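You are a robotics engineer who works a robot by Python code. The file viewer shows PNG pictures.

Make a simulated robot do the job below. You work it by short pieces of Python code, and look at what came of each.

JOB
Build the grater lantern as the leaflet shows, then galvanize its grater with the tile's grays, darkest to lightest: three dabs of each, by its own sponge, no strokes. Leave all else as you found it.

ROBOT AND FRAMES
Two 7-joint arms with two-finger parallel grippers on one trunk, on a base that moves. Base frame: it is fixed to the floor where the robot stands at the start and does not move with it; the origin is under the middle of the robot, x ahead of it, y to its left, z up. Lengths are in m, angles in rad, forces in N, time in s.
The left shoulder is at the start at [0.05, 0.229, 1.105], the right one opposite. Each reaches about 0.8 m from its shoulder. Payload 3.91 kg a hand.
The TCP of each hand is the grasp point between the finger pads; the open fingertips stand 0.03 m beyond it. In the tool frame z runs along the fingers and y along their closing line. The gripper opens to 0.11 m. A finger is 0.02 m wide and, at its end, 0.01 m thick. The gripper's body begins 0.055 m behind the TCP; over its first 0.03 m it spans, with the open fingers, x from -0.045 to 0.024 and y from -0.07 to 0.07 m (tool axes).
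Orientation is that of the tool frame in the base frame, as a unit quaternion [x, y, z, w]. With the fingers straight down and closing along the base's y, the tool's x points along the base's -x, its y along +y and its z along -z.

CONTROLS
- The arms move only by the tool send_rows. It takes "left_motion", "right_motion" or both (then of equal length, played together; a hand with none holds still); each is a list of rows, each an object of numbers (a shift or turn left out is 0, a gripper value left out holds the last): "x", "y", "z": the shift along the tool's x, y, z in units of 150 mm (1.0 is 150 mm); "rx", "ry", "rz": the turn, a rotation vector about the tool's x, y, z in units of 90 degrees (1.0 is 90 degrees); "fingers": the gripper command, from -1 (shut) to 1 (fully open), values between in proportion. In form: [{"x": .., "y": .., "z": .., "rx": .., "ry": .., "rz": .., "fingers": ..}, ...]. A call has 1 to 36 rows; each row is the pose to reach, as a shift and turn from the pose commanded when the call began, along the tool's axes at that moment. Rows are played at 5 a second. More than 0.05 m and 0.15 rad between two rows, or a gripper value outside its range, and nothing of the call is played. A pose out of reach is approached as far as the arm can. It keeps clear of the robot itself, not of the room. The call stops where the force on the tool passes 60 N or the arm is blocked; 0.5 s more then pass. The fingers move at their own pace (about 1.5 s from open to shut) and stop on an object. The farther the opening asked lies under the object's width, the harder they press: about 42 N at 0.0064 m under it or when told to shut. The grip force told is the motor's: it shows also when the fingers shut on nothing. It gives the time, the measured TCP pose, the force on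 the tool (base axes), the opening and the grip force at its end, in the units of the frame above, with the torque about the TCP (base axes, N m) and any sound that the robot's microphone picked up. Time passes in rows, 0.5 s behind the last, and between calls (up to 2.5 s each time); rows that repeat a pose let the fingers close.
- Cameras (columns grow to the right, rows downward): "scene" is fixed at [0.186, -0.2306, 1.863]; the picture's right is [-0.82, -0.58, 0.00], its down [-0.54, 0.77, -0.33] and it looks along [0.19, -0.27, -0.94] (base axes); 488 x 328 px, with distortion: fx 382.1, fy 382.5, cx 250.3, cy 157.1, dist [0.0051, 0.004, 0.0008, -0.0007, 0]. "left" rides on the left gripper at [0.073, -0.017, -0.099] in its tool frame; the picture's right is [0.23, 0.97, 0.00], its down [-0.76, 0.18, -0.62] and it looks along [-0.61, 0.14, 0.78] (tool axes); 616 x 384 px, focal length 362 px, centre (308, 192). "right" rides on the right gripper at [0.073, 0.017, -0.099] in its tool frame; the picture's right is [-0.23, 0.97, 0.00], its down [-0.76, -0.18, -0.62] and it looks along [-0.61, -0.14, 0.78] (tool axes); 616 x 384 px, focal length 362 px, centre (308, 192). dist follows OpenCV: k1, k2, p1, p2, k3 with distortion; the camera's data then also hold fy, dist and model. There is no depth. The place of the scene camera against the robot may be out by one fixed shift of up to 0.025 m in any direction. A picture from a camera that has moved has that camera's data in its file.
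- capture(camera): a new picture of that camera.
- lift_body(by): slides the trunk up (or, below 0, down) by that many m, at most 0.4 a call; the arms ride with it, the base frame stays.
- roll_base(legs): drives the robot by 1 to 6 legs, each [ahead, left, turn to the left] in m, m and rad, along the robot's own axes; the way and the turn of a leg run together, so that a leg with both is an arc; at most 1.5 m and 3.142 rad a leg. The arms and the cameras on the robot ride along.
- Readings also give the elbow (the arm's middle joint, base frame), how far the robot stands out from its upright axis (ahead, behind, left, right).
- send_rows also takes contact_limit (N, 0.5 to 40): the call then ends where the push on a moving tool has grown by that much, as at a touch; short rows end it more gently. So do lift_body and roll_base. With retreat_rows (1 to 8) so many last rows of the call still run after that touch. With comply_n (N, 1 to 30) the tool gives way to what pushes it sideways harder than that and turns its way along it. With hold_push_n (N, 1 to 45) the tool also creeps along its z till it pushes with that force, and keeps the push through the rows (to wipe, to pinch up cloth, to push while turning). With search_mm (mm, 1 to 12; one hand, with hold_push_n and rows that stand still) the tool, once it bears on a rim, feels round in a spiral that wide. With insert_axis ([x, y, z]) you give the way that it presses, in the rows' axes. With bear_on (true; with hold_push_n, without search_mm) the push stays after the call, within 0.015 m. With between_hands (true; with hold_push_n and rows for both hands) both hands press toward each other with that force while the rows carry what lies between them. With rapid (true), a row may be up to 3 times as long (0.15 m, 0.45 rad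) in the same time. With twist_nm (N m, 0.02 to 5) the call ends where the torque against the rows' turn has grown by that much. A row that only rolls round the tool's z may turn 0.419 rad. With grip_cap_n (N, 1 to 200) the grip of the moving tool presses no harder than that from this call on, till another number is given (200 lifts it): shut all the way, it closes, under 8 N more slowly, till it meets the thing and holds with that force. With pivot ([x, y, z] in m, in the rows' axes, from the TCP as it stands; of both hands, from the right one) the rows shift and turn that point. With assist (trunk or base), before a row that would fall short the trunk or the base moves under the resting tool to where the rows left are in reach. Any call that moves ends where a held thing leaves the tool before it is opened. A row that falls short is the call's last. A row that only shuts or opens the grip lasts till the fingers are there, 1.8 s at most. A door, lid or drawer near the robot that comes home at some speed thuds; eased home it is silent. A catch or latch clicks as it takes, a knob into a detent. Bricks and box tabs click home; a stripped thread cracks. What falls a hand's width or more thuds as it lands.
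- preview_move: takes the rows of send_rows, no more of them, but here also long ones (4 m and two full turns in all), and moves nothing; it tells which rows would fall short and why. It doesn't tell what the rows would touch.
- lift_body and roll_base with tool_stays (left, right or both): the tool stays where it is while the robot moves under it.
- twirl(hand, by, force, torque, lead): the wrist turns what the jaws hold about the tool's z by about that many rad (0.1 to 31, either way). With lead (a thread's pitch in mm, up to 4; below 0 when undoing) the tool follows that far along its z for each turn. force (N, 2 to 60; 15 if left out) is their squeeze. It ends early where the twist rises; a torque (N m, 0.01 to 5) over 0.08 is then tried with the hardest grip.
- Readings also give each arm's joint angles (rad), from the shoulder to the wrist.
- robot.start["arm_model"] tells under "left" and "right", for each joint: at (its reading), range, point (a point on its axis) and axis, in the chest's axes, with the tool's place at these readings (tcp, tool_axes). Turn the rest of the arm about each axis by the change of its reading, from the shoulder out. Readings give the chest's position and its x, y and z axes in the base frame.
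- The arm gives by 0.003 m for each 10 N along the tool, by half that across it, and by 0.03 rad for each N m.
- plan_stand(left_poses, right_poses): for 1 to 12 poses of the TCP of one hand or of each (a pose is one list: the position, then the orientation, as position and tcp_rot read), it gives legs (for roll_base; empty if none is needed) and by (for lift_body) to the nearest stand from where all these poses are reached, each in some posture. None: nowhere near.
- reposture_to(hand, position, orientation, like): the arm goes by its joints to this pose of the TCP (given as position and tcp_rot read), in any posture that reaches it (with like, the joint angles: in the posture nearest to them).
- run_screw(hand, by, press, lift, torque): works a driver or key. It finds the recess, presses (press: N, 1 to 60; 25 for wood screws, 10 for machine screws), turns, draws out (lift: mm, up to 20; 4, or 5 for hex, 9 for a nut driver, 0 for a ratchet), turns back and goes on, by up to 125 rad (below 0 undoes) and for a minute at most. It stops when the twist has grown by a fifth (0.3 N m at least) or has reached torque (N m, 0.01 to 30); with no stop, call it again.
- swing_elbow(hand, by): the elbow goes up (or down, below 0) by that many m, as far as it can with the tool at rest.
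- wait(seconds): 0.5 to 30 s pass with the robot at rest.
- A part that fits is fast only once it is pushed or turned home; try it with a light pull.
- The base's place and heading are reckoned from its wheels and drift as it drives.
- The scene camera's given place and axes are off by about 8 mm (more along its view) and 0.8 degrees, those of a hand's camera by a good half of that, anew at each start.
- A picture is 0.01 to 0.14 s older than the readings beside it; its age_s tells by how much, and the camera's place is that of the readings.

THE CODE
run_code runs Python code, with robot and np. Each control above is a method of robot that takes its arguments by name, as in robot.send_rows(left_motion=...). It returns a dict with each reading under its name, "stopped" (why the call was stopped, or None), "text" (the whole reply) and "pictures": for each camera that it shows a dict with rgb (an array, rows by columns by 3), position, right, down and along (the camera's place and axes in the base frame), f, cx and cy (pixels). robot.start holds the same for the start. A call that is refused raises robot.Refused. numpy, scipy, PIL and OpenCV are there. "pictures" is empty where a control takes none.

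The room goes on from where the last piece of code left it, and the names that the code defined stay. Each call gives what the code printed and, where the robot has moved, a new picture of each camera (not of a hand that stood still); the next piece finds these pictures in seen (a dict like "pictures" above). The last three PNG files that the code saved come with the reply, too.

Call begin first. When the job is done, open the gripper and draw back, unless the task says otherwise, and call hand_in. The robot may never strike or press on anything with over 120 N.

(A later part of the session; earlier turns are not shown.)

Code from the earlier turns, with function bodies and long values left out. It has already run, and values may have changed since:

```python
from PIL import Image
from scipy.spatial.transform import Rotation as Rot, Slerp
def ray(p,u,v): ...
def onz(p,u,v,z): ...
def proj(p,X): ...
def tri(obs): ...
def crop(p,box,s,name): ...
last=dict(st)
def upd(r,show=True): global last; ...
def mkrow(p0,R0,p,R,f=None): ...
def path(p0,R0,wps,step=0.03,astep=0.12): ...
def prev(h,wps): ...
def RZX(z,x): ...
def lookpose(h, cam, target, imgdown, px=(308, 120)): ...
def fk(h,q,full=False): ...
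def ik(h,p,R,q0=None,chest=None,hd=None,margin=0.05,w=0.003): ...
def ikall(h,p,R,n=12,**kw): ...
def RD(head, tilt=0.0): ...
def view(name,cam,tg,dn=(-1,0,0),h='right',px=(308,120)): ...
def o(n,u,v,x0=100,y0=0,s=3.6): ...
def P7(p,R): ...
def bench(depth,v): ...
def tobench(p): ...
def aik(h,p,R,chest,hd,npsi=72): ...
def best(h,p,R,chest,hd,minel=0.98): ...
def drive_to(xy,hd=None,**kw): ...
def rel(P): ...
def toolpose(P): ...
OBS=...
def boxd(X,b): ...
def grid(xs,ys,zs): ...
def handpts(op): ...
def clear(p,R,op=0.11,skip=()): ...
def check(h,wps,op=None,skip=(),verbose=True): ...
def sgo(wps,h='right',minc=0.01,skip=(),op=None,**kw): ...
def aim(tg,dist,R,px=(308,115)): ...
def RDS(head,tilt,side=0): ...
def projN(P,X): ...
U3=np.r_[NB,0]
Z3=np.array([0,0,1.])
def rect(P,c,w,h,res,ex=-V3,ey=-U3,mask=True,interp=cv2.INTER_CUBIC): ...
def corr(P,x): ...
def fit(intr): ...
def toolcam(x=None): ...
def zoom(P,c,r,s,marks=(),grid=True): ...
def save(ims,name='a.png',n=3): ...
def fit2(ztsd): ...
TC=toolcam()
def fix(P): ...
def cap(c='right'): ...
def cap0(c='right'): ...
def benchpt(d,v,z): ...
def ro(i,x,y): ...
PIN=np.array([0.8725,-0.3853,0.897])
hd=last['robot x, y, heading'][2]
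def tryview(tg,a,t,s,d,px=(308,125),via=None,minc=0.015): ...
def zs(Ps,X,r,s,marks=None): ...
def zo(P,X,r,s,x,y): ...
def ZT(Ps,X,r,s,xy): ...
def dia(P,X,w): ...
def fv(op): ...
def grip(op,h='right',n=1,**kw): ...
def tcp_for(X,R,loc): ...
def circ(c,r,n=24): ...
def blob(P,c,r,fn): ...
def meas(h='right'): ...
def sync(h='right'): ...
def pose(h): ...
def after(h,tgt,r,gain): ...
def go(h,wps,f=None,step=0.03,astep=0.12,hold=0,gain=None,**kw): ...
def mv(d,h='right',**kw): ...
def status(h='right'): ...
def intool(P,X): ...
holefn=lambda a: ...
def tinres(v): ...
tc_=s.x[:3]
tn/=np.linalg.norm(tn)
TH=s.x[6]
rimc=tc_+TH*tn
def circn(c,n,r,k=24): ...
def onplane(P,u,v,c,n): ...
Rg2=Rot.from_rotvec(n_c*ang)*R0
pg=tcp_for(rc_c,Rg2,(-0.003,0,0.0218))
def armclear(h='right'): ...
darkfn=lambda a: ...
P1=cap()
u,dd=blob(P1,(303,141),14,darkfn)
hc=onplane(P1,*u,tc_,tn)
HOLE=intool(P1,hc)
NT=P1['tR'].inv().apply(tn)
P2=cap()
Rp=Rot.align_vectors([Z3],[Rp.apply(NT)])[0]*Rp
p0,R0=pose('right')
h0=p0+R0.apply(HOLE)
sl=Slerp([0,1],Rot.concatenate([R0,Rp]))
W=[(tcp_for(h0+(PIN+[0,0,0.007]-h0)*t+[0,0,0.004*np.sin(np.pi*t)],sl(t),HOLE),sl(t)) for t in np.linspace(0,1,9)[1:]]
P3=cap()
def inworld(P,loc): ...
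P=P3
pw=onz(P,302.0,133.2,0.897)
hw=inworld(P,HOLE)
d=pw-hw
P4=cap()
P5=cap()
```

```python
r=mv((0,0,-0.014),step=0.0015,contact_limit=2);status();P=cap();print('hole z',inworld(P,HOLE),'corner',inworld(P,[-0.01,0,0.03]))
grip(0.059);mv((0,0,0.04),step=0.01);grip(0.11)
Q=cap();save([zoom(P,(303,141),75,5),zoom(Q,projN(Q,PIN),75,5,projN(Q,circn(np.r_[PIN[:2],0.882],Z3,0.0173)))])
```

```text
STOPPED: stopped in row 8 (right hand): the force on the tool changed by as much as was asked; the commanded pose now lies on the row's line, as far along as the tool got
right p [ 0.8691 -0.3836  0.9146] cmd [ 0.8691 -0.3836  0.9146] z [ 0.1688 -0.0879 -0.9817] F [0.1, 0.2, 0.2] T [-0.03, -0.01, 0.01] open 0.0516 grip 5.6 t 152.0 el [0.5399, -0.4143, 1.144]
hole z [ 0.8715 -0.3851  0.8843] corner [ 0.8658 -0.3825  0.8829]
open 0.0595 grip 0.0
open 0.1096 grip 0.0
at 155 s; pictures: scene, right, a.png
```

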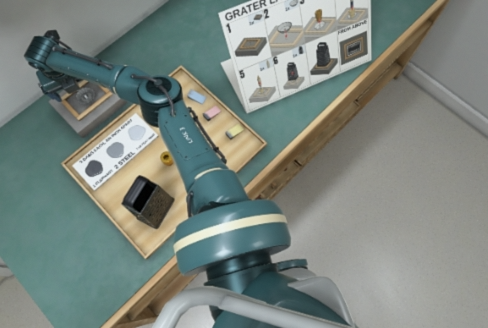

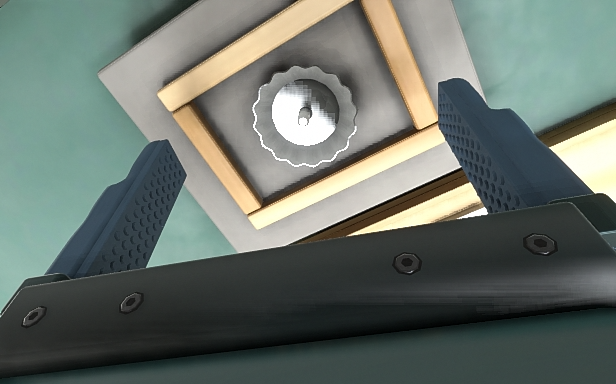

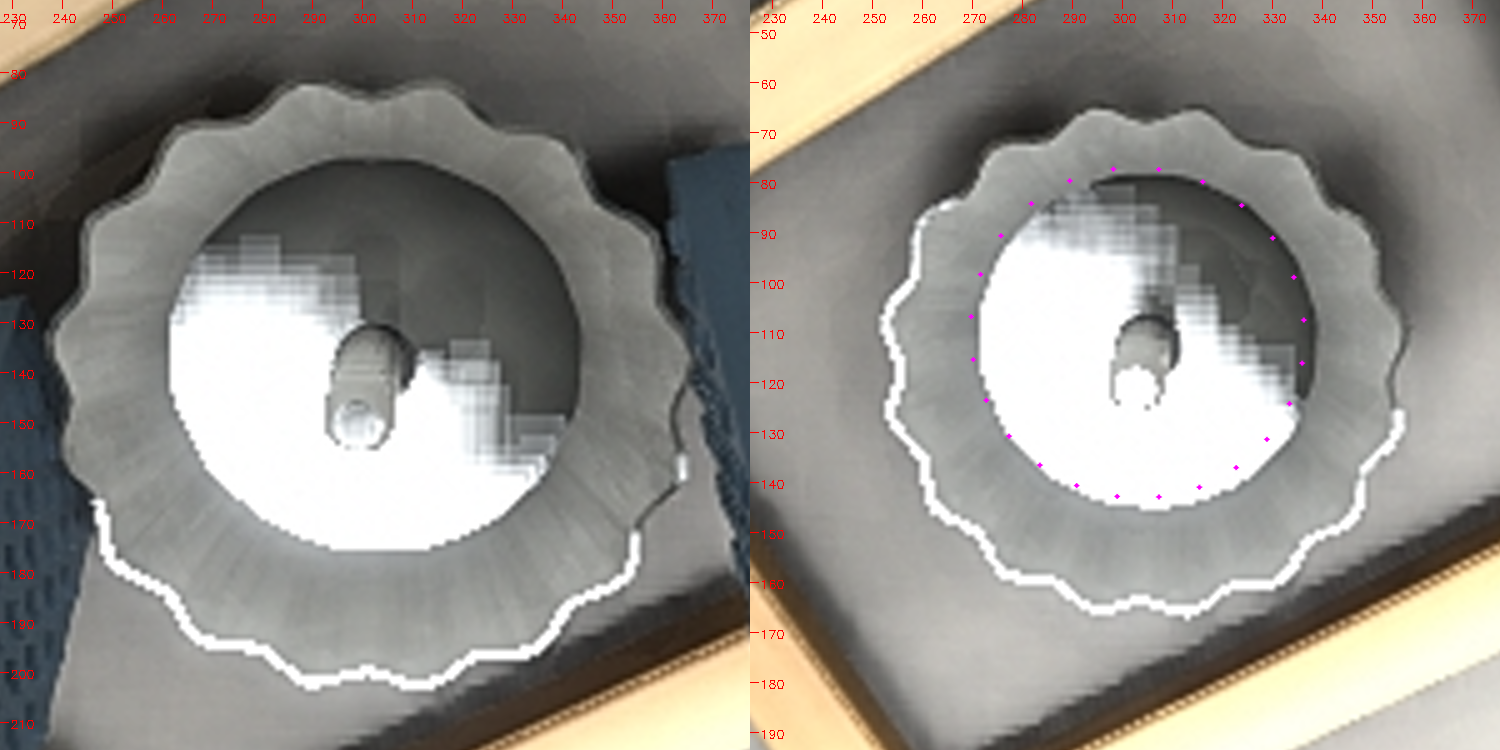

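```python
OBS['block']=((0.8725,-0.3853,0.866),(0.068,0.085,0.025),-8)
sgo([((0.83,-0.39,1.05),RD(-20,20)),((0.70,-0.42,1.2),RD(0,45))],minc=0.01);status();print(last['right_joint angles'],armclear())
p,R=np.array([0.68,-0.42,1.2]),RD(10,35)
Qs,Es,ms=aik('right',p,R,last['chest position'],hd);k=np.argsort(-ms)[:40:4]
for i in k: print(Qs[i],Es[i],ms[i])
```

```text
right p [ 0.7016 -0.4184  1.2001] cmd [ 0.7005 -0.4195  1.2   ] z [ 0.7067  0.0016 -0.7075] F [-0.6, 0.5, 1.2] T [0.0, 0.03, 0.02] open 0.1096 grip 0.1 t 157.7 el [0.3094, -0.5713, 1.3743]
[0.949, 2.487, -1.065, 2.096, 1.456, -0.81, -2.269] (0.23, 'grater')
[ 2.0459  0.2167  1.3176  2.0202 -1.4351 -1.4934  1.5431] [ 0.4968 -0.1484  1.3702] 0.4930726485291088
[ 2.3369  0.1632  1.4561  2.0202 -1.6118 -1.1942  1.5286] [ 0.4556 -0.1754  1.4407] 0.4930726485291088
[ 2.2638  0.1728  1.4202  2.0202  1.575   1.2692 -1.6144] [ 0.4664 -0.1662  1.4244] 0.4930726485291088
[ 2.4838  0.1518  1.5295  2.0202 -1.7077 -1.0449  1.5434] [ 0.4334 -0.1982  1.4698] 0.48323435014200555
[ 2.5574  0.1502  1.5666  2.0202  1.3816  0.9709 -1.5838] [ 0.4221 -0.2116  1.4824] 0.4096350638222681
[ 1.9022  0.2577  1.2549  2.0202 -1.3458 -1.6409  1.57  ] [ 0.5145 -0.145   1.331 ] 0.3662556988696615
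[ 1.7748  2.21   -1.204   2.0202  1.3936 -1.5631 -2.6735] [ 0.3667 -0.5948  1.2018] 0.3284823403591006
[ 1.5585  2.2674 -1.1303  2.0202 -1.6602  1.4145  0.4881] [ 0.3479 -0.6017  1.24  ] 0.2981815664592742
[ 1.8308  0.2813  1.2258  2.0202  1.8425  1.7136 -1.5531] [ 0.5224 -0.1459  1.311 ] 0.2935796278955163
[ 2.7046  0.155   1.6406  2.0202  1.2627  0.8256 -1.5367] [ 0.3999 -0.2421  1.5033] 0.2624830177511477
at 158 s; pictures: scene, right
```

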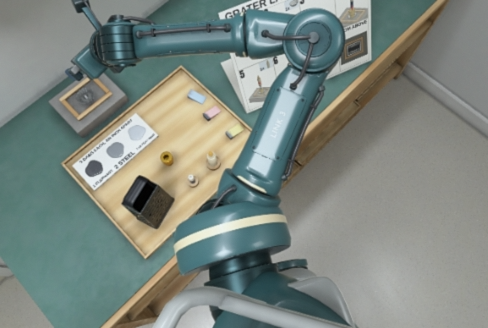

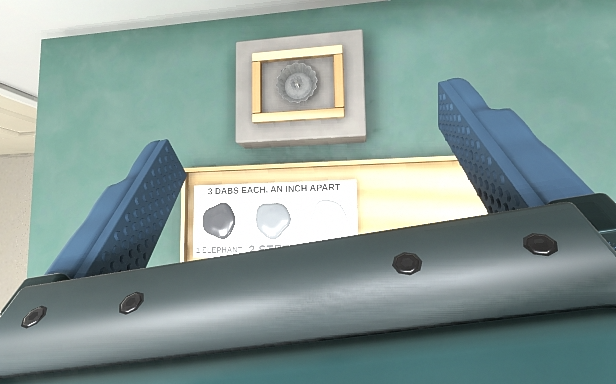

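```python
def repost(p,R,like,h='right'):
    r=upd(robot.reposture_to(hand=h,position=[float(x) for x in p],orientation=[float(x) for x in R.as_quat()],like=[float(x) for x in like]));sync(h);status(h);print(last[h+'_joint angles']);return r
repost(p,R,[1.3,2.35,-1.05,2.02,-1.66,1.25,0.5])
BR=np.array([0.5695,-0.384,0.8867])
for t in (25,35):
    print(t,[(a,round(clear(tcp_for(BR-[0,0,0.011],RD(a,t),(0,0,0.016)),RD(a,t),0.045,('brass','bench'))[0],3),round(float(best('right',BR,RD(a,t),last['chest position'],hd,1.1)),2)) for a in range(-60,181,15)])
```

```text
right p [ 0.6802 -0.4208  1.1996] cmd [ 0.6802 -0.4208  1.1996] z [ 0.5669  0.103  -0.8173] F [-0.2, 0.3, 0.3] T [-0.03, -0.01, -0.02] open 0.1096 grip 0.1 t 162.0 el [0.3267, -0.5993, 1.2934]
[1.297, 2.367, -1.068, 2.019, -1.532, 1.206, 0.489]
25 [(-60, -0.022, 0.32), (-45, -0.023, 0.27), (-30, -0.033, 0.24), (-15, -0.018, 0.23), (0, 0.0, 0.24), (15, 0.013, 0.27), (30, 0.019, 0.32), (45, 0.018, 0.38), (60, 0.014, 0.45), (75, 0.003, 0.52), (90, 0.02, 0.55), (105, 0.032, 0.57), (120, 0.038, 0.61), (135, 0.026, 0.64), (150, 0.025, 0.68), (165, 0.029, 0.72), (180, 0.026, 0.75)]
35 [(-60, -0.029, 0.31), (-45, -0.03, 0.24), (-30, -0.033, 0.2), (-15, -0.017, 0.18), (0, -0.004, 0.2), (15, -0.004, 0.24), (30, 0.004, 0.31), (45, 0.002, 0.39), (60, -0.004, 0.49), (75, -0.002, 0.57), (90, 0.02, 0.56), (105, 0.032, 0.61), (120, 0.041, 0.65), (135, 0.048, 0.66), (150, 0.042, 0.6), (165, 0.039, 0.68), (180, 0.039, 0.7)]
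at 162 s; pictures: scene, right
```

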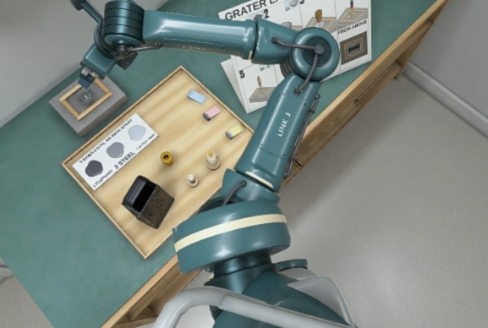

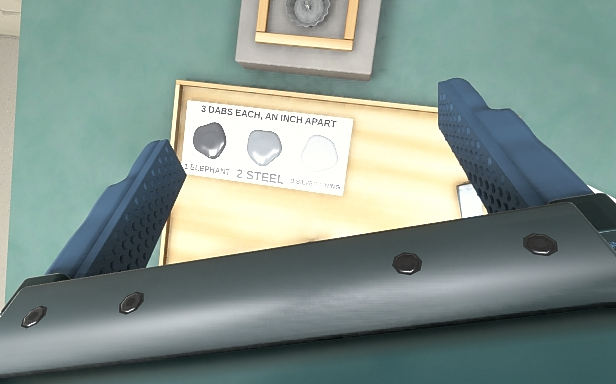

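```python
grip(0.048)
Rb_=RD(120,32);LOC=np.array([0,0,0.020]);pb=tcp_for(BR-[0,0,0.010],Rb_,LOC)
sgo([((0.64,-0.42,1.08),RD(60,25)),(pb+[0.01,-0.01,0.1],Rb_),(pb+[0,0,0.035],Rb_)],minc=0.008)
upd(robot.wait(seconds=0.5));status();print(last['right_joint angles'],armclear())
P=cap();im,mk,X=rect(P,BR,800,800,0.00007,ex=np.array([1.,0,0]),ey=np.array([0,-1.,0]));Image.fromarray(im).save('a.png')
```

```text
open 0.0471 grip 0.1
right p [ 0.574  -0.3941  0.9291] cmd [ 0.5746 -0.3932  0.9286] z [-0.2665  0.4524 -0.8511] F [0.3, 0.3, -0.8] T [0.02, 0.0, 0.02] open 0.0471 grip 0.1 t 171.1 el [0.3647, -0.5939, 1.1888]
[1.738, 2.218, -2.059, 1.745, -1.166, 1.318, -1.775] (0.05, 'leaflet')
at 171 s; pictures: scene, right, a.png
```

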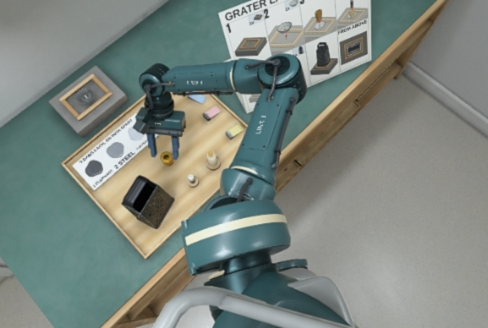

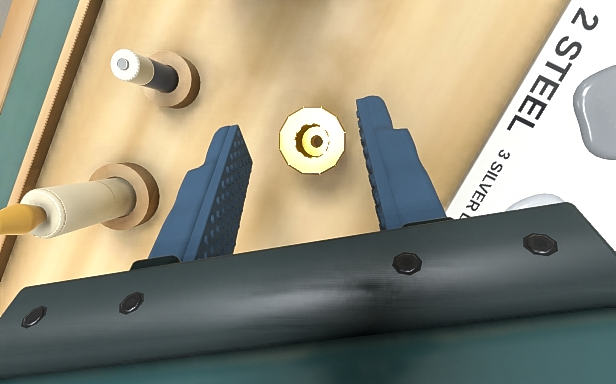

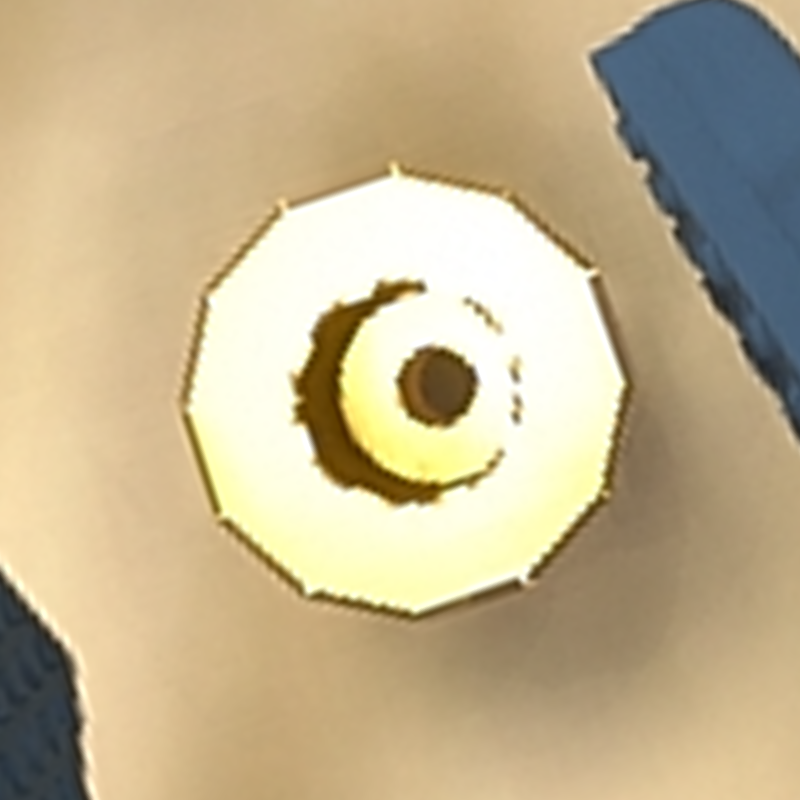

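```python
def to_cmd(P,X):
    p0,R0=pose('right');return p0+R0.apply(intool(P,X))
c=BR+[0.00045,0.0005,0];c=to_cmd(P,c);print(c)
Rb_=RD(107.3,32);pb=tcp_for(c-[0,0,0.010],Rb_,LOC)
sgo([(pb+[0,0,0.03],Rb_)],minc=0.0,skip=('brass',))
go('right',[(pb,Rb_)],step=0.005,contact_limit=3);status()
P=cap();im,mk,X=rect(P,BR,800,800,0.00007,ex=np.array([1.,0,0]),ey=np.array([0,-1.,0]));Image.fromarray(im).save('a.png')
print(intool(P,BR))
```

```text
[ 0.5704 -0.3821  0.8866]
right p [ 0.5735 -0.3934  0.895 ] cmd [ 0.5735 -0.3922  0.8936] z [-0.1558  0.5043 -0.8493] F [0.8, -0.2, 0.0] T [0.05, -0.03, 0.01] open 0.0471 grip 0.0 t 173.8 el [0.3522, -0.5954, 1.1779]
[ 0.0053 -0.001   0.0118]
at 174 s; pictures: scene, right, a.png
```

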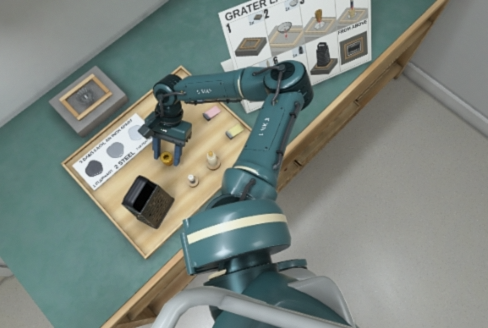

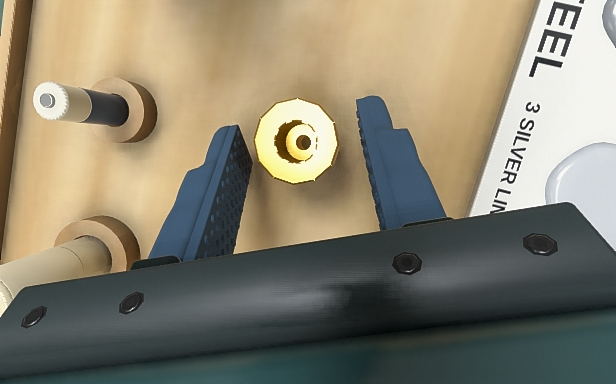

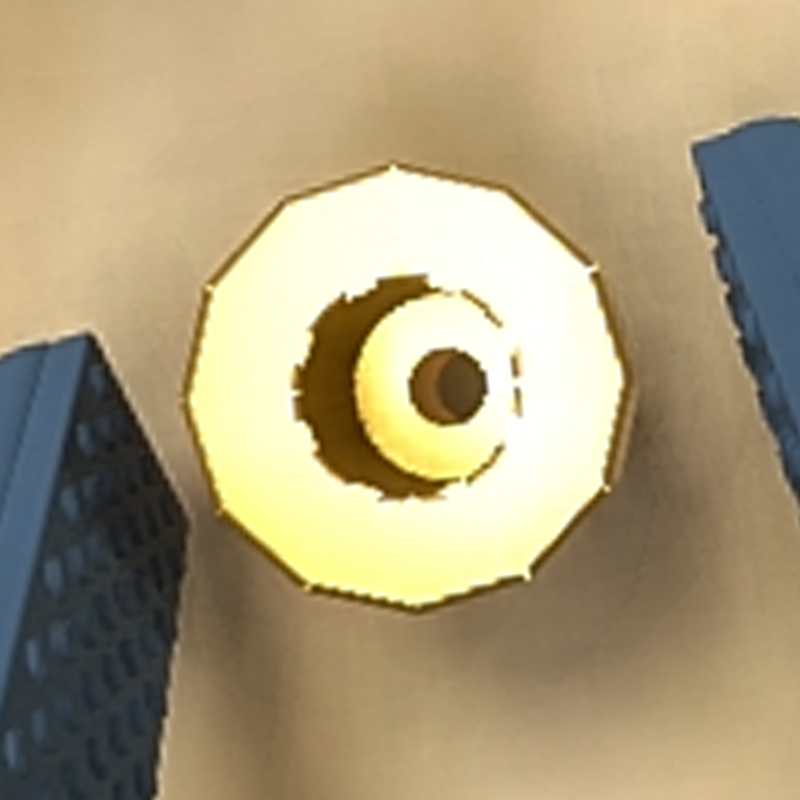

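```python
grip(0,grip_cap_n=14,n=1);P1=cap();status()
UP=P1['tR'].inv().apply(Z3);TOP=intool(P1,BR+[0.00045,0.0008,0]);print(UP,TOP)
del OBS['brass']
mv((0,0,0.03),step=0.008);P2=cap();upd(robot.wait(seconds=2));P3=cap();status()
def rect_tool(P,c,n,res=0.00007,w=600):
    Q=dict(TC);Q['rgb']=P['rgb'];ex=np.array([0,1.,0]);ex=ex-n*(ex@n);ex/=np.linalg.norm(ex);ey=np.cross(ex,n)
    return rect(Q,c,w,w,res,ex=ex,ey=ey)[0],ex,ey
save([rect_tool(P,TOP,UP)[0] for P in (P1,P2,P3)]);print(rect_tool(P1,TOP,UP)[1:])
```

```text
open 0.0305 grip 11.0
right p [ 0.5737 -0.3933  0.8949] cmd [ 0.5735 -0.3922  0.8936] z [-0.1557  0.5033 -0.85  ] F [0.3, -0.5, 0.8] T [0.06, 0.0, -0.01] open 0.0305 grip 11.0 t 175.3 el [0.3522, -0.5954, 1.1779]
[ 0.5276  0.0006 -0.8495] [ 0.0059 -0.0006  0.012 ]
right p [ 0.5733 -0.3934  0.9248] cmd [ 0.5735 -0.3922  0.9236] z [-0.1557  0.5036 -0.8498] F [0.0, 0.1, 0.1] T [-0.03, 0.01, 0.01] open 0.0305 grip 11.4 t 178.5 el [0.3443, -0.6033, 1.1912]
(array([-0.0003,  1.    ,  0.0005]), array([-0.8495,  0.    , -0.5276]))
at 179 s; pictures: scene, right, a.png
```

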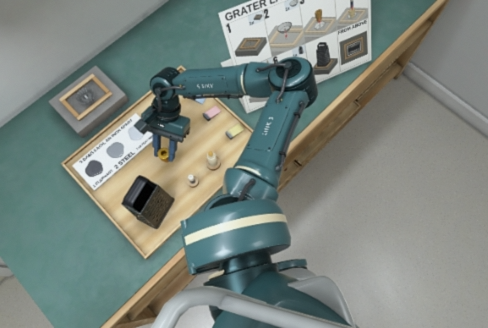

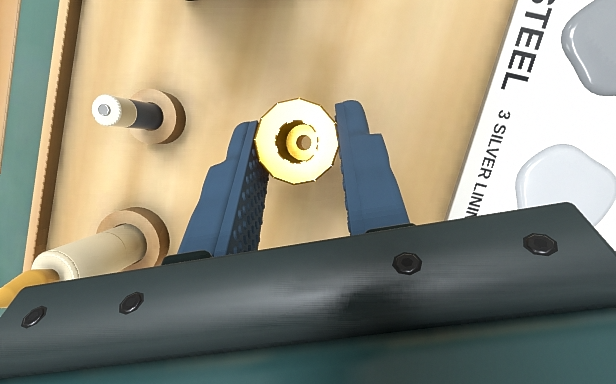

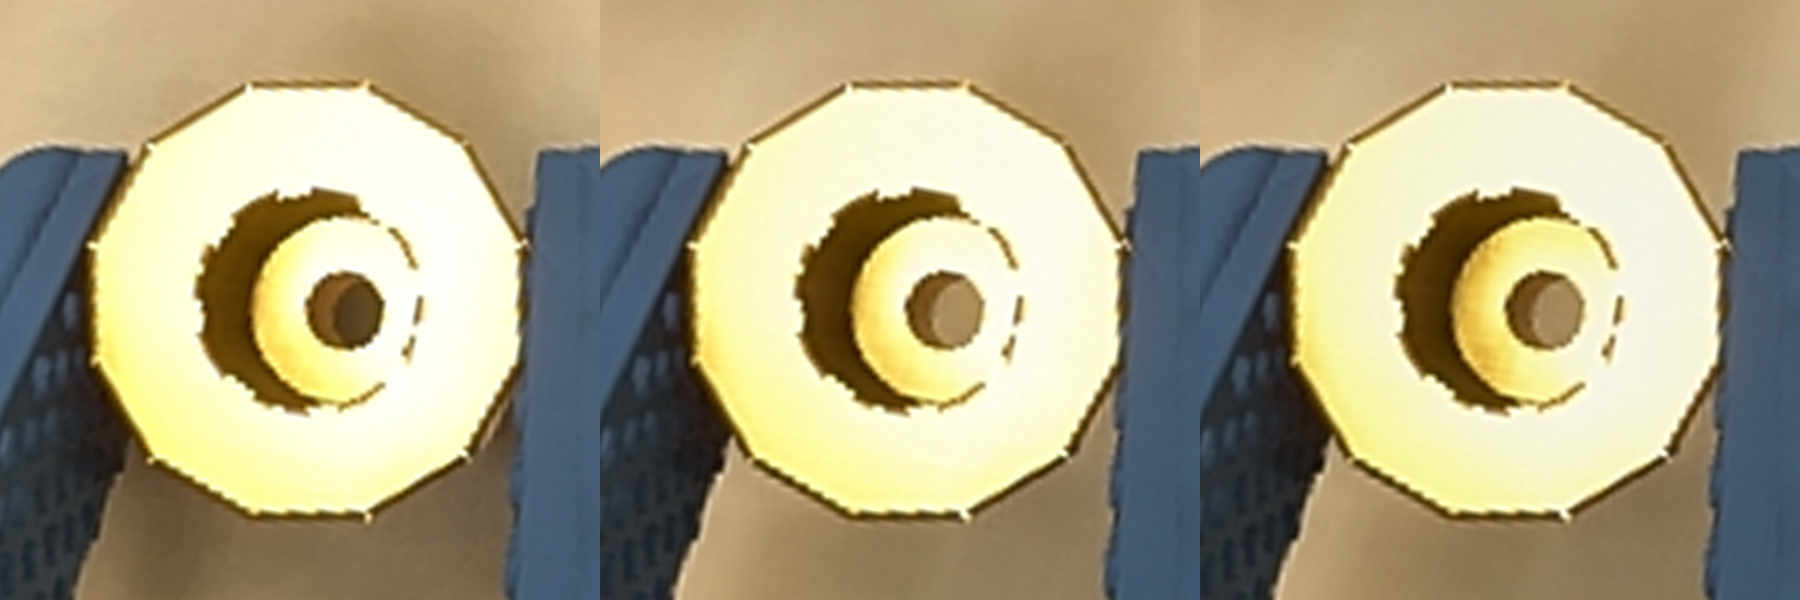

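```python
TOP=np.array([0.0058,0.0,0.012]);BOT=TOP-0.0387*UP
def upright(R,UP): return Rot.align_vectors([Z3],[R.apply(UP)])[0]*R
Rp=upright(RD(-8,32),UP)
mv((0,0,0.07))
sgo([((0.68,-0.40,1.03),RD(50,30)),((0.79,-0.385,1.0),Rp),(tcp_for(PIN+[0,0,0.008]-0.028*U3,Rp,BOT),Rp)],minc=0.008,step=0.025,astep=0.1)
upd(robot.wait(seconds=0.5));status();print(last['right_joint angles'],armclear())
P=cap();save([zoom(P,projN(P,PIN),30,10,[projN(P,PIN)]),rect_tool(P,TOP,UP)[0]])
```

```text
right p [ 0.8324 -0.3792  0.9512] cmd [ 0.8334 -0.3792  0.9509] z [ 0.5223 -0.0708 -0.8498] F [0.6, -0.1, 0.5] T [0.02, 0.02, 0.0] open 0.0305 grip 11.6 t 185.5 el [0.4982, -0.508, 1.2267]
[1.311, 1.707, -1.724, 1.445, -2.0, 0.817, 1.052] (0.117, 'leaflet')
at 185 s; pictures: scene, right, a.png
```

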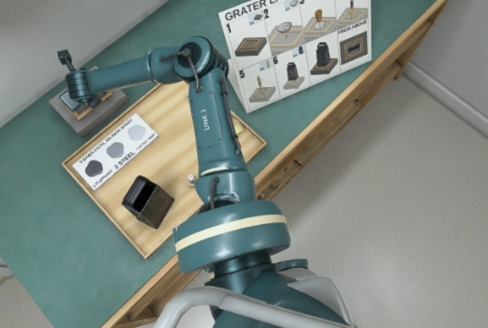

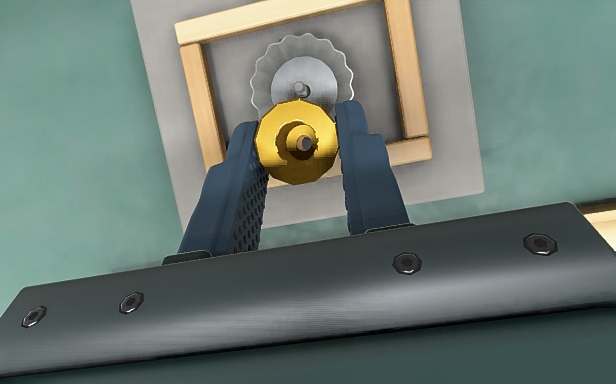

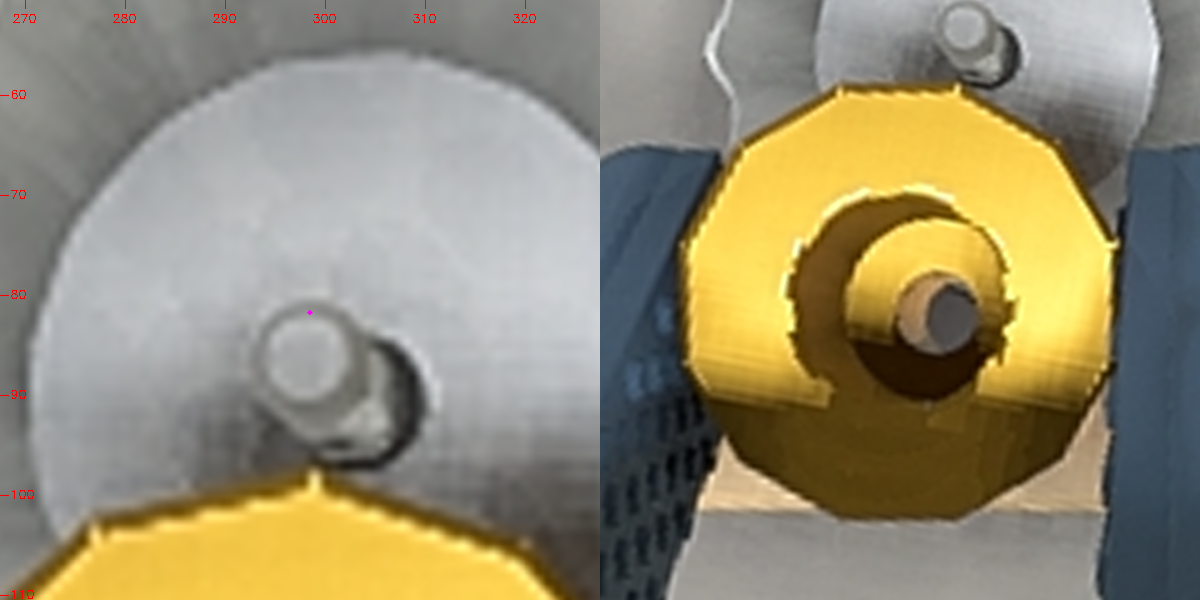

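```python
_,ex,ey=rect_tool(P,TOP,UP);TOP=TOP-0.0001*ex+0.0002*ey;BOT=TOP-0.0387*UP
pw=onz(P,298.5,86.4,0.8975);bw=inworld(P,BOT);d=pw+[0,0,0.003]-bw;print(pw,bw,d)
mv(d,step=0.008,hold=2);status();P=cap()
save([zoom(P,(303,142),20,15,[projN(TC,BOT),projN(TC,BOT-0.003*UP)]),rect(P,np.r_[PIN[:2],0.8895],600,600,0.00025)[0]])
```

```text
[ 0.8703 -0.3846  0.8975] [ 0.8429 -0.3813  0.9054] [ 0.0274 -0.0033 -0.0049]
right p [ 0.8609 -0.3841  0.9451] cmd [ 0.8608 -0.3825  0.9461] z [ 0.5227 -0.0707 -0.8496] F [-0.6, -0.4, -0.7] T [-0.01, 0.02, 0.02] open 0.0305 grip 11.0 t 186.7 el [0.5121, -0.4914, 1.221]
at 187 s; pictures: scene, right, a.png
```

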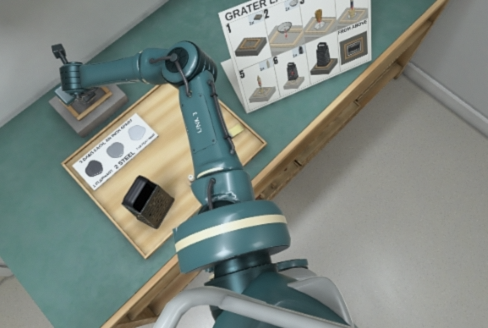

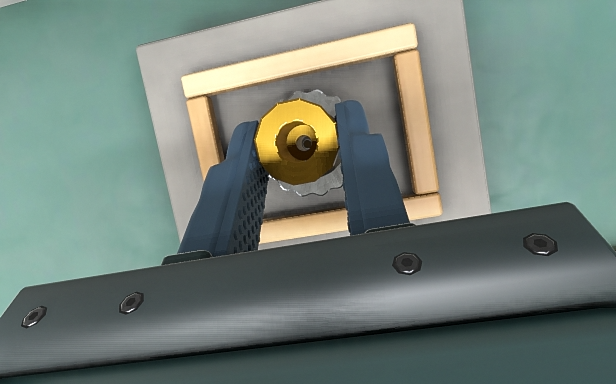

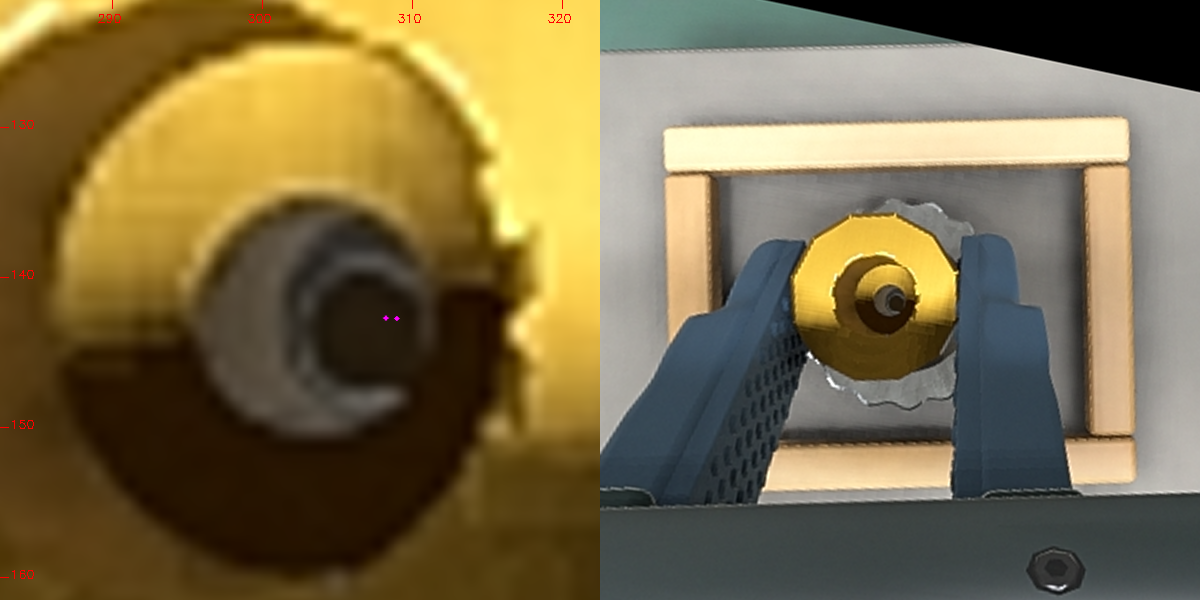

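```python
bw=inworld(P,BOT);pw=onz(P,307.2,143.5,bw[2]-0.003);d=pw-bw;print(d)
mv((d[0],d[1],-0.001),hold=1);P0=cap()
r=mv((0,0,-0.022),step=0.002,contact_limit=4);status();P=cap();print(inworld(P,BOT))
save([zoom(Q,(303,142),20,15,[projN(TC,BOT)]) for Q in (P0,P)])
```

```text
[-0.0001  0.0009 -0.003 ]
STOPPED: stopped in row 8 (right hand): the force on the tool changed by as much as was asked; the commanded pose now lies on the row's line, as far along as the tool got
right p [ 0.8607 -0.3826  0.934 ] cmd [ 0.8607 -0.3826  0.934 ] z [ 0.523  -0.0728 -0.8492] F [0.2, 0.3, 0.6] T [0.0, 0.0, -0.02] open 0.0304 grip 12.4 t 189.3 el [0.5161, -0.4892, 1.2194]
[ 0.8714 -0.3845  0.8876]
at 189 s; pictures: scene, right, a.png
```

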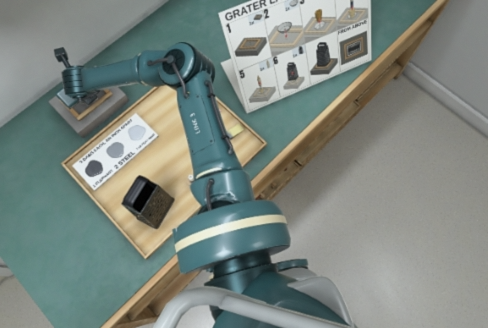

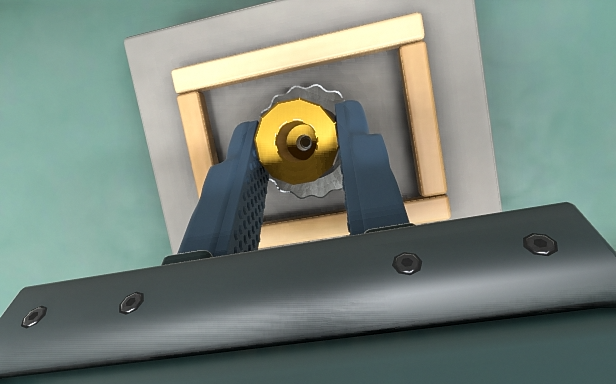

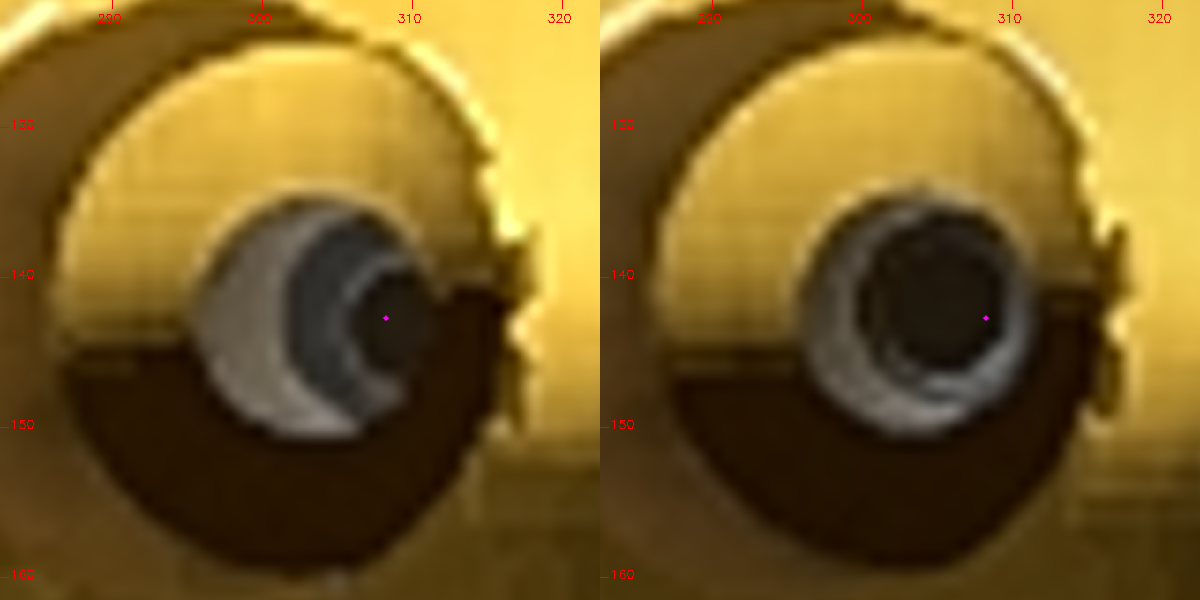

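```python
r=mv((0,0,-0.008),step=0.001,contact_limit=10,grip_cap_n=25,f=-1);status();P=cap();print(inworld(P,BOT));print([l for l in r['text'].split('\n') if 'sound' in l or 'stop' in l or 'click' in l])
save([zoom(P,(303,142),20,15,[projN(TC,BOT)]),rect_tool(P,TOP,UP)[0]])
```

```text
STOPPED: stopped in row 8 (right hand): the force on the tool changed by as much as was asked; the commanded pose now lies on the row's line, as far along as the tool got
right p [ 0.8612 -0.3823  0.9335] cmd [ 0.8612 -0.3823  0.9335] z [ 0.5252 -0.0727 -0.8479] F [-1.6, -0.7, 2.2] T [-0.01, -0.11, -0.01] open 0.0298 grip 23.3 t 191.4 el [0.5137, -0.4901, 1.2215]
[ 0.8725 -0.3841  0.8868]
["stopped in row 8 (right hand): the force on the tool changed by as much as was asked; the commanded pose now lies on the row's line, as far along as the tool got"]
at 191 s; pictures: scene, a.png
```

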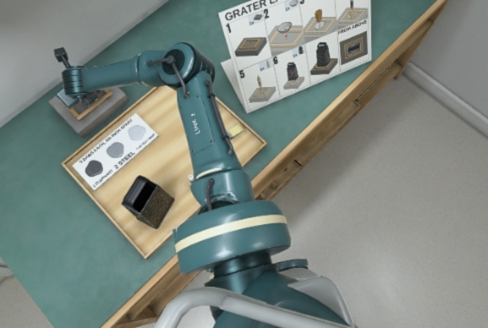

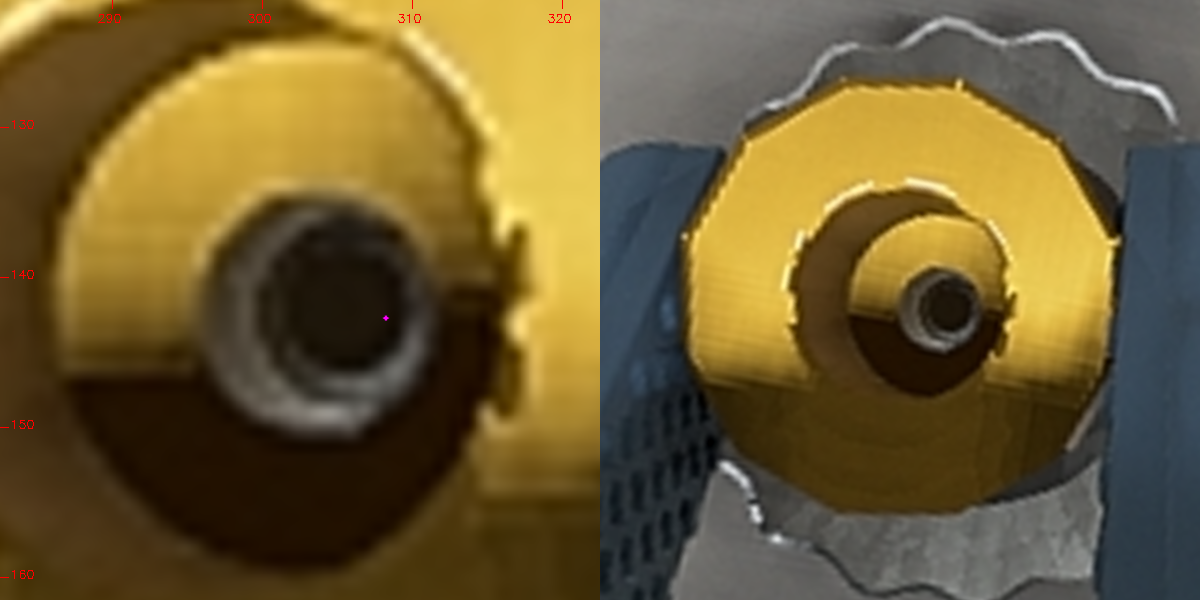

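```python
grip(0.044);Pr=cap();mv((0,0,0.04),step=0.01);grip(0.11)
OBS['socket']=((0.8725,-0.3853,0.905),(0.016,0.016,0.022),0)
SV=[]
tg=(0.872,-0.385,0.90)
for a,t,s,d in [(-8,25,0,0.21),(-8,0,0,0.215),(25,5,-20,0.22)]:
    try: SV.append(tryview(tg,a,t,s,d,minc=0.015))
    except RuntimeError as e: print(e)
def sockmarks(zb,c=PIN): return np.vstack([circ((c[0],c[1],zb),0.012,16),circ((c[0],c[1],zb+0.0387),0.0158,12)])
save([zoom(Pr,(303,142),70,4)]+zs(SV,tg,70,4),n=2)
```

```text
open 0.0441 grip 0.0
open 0.1099 grip 0.1
[ 0.8561 -0.3882  0.988 ] [0.5077, -0.4983, 1.2275] [1.347, 1.648, -1.599, 1.244, -1.775, 1.002, 0.756]
clear 0.045 socket | right hand would fall short: row 3 (row 3: the arm is stretched; short by 0.01 m and 0.087 rad; no clear posture reaches the last pose from here; it does with the base 0.0 m ahead and -0.1 to the left; it does with the tool turned by [-0.07, -0.524, 0.0] rad about the base axes; with assist the robot looks for a place from which the rows are in reach) 
guard: False (0.04506116546523929, 'socket')
[ 0.8788 -0.3527  0.9936] [0.5591, -0.4021, 1.209] [1.403, 1.307, -1.548, 0.838, -1.864, 1.367, 0.07]
at 198 s; pictures: scene, right, a.png
```

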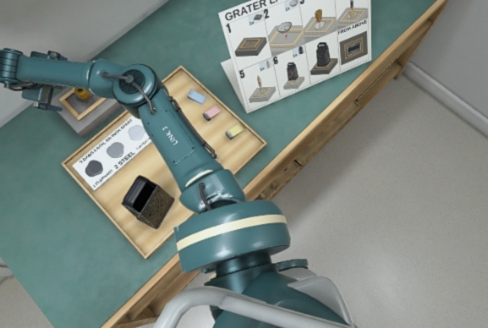

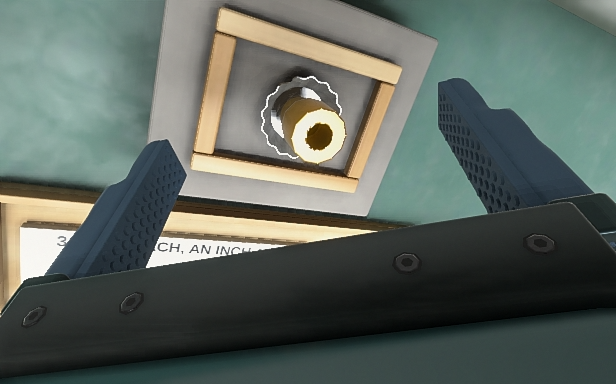

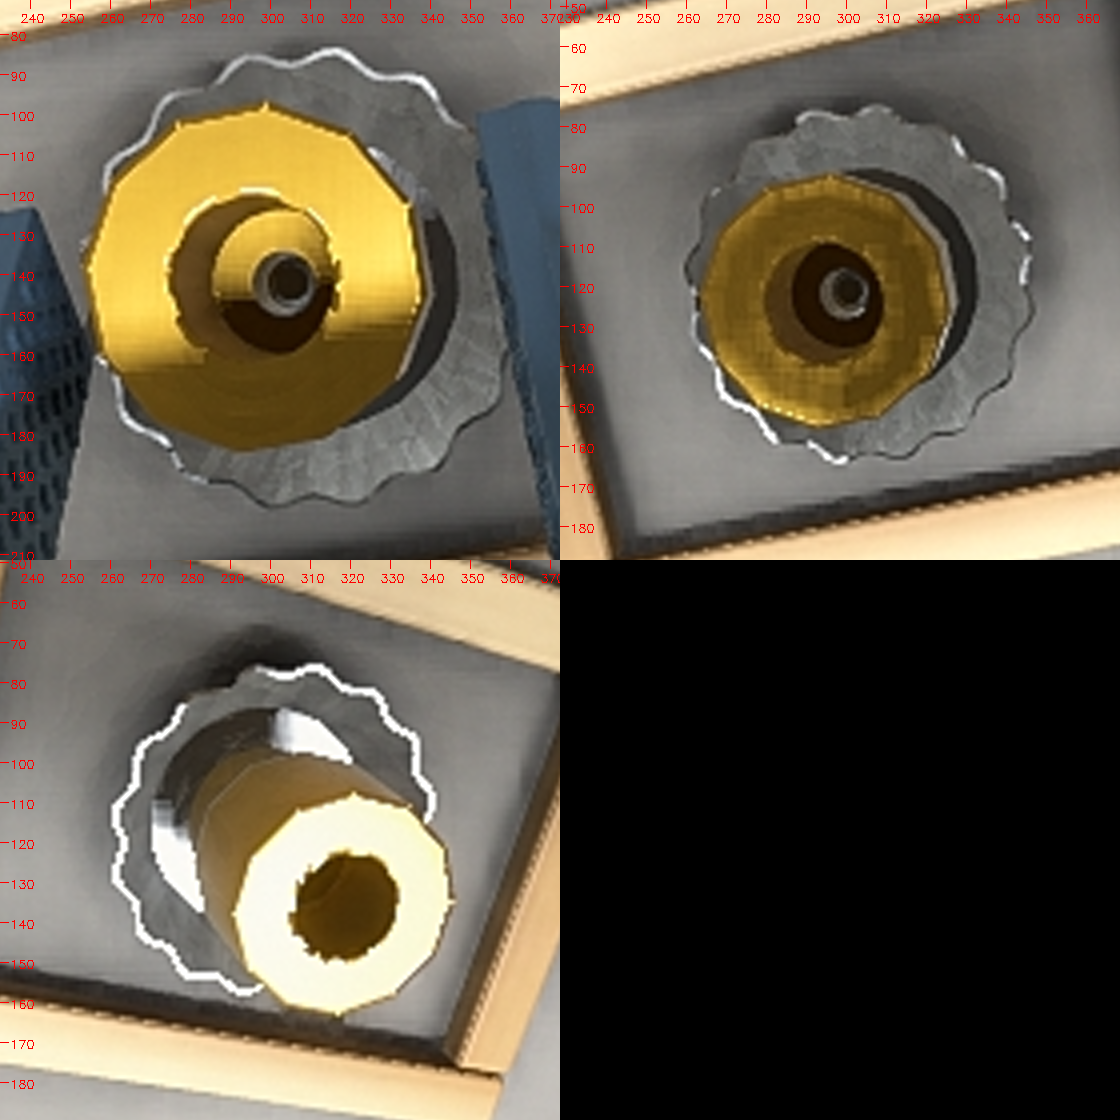

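```python
sgo([((0.84,-0.40,1.0),RD(20,25))],minc=0.015)
SV2=[]
for a,t,s,d in [(40,55,0,0.22),(45,80,0,0.22)]:
    R=RDS(a,t,s);p=aim((0.872,-0.385,0.895),d,R,(308,125));print(p,clear(p,R))
    try: SV2.append(tryview((0.872,-0.385,0.895),a,t,s,d,minc=0.012));print(armclear())
    except RuntimeError as e: print(e)
save(zs(SV2,tg,65,7),n=2)
```

```text
[ 0.8288 -0.4297  0.9724] (0.0524567235970556, 'socket')
[ 0.8288 -0.4297  0.9724] [0.4239, -0.5635, 1.164] [1.977, 2.033, -2.178, 1.246, -0.827, 0.569, -1.066]
(0.033, 'leaflet')
[ 0.8138 -0.4524  0.939 ] (0.032960066886540226, 'block')
LOW ELBOW [0.3985, -0.5248, 1.0538]
[ 0.8138 -0.4524  0.939 ] [0.3976, -0.5233, 1.0493] [2.578, 2.306, -2.279, 0.941, -0.63, 0.92, -1.728]
(0.032, 'leaflet')
at 203 s; pictures: scene, right, a.png
```

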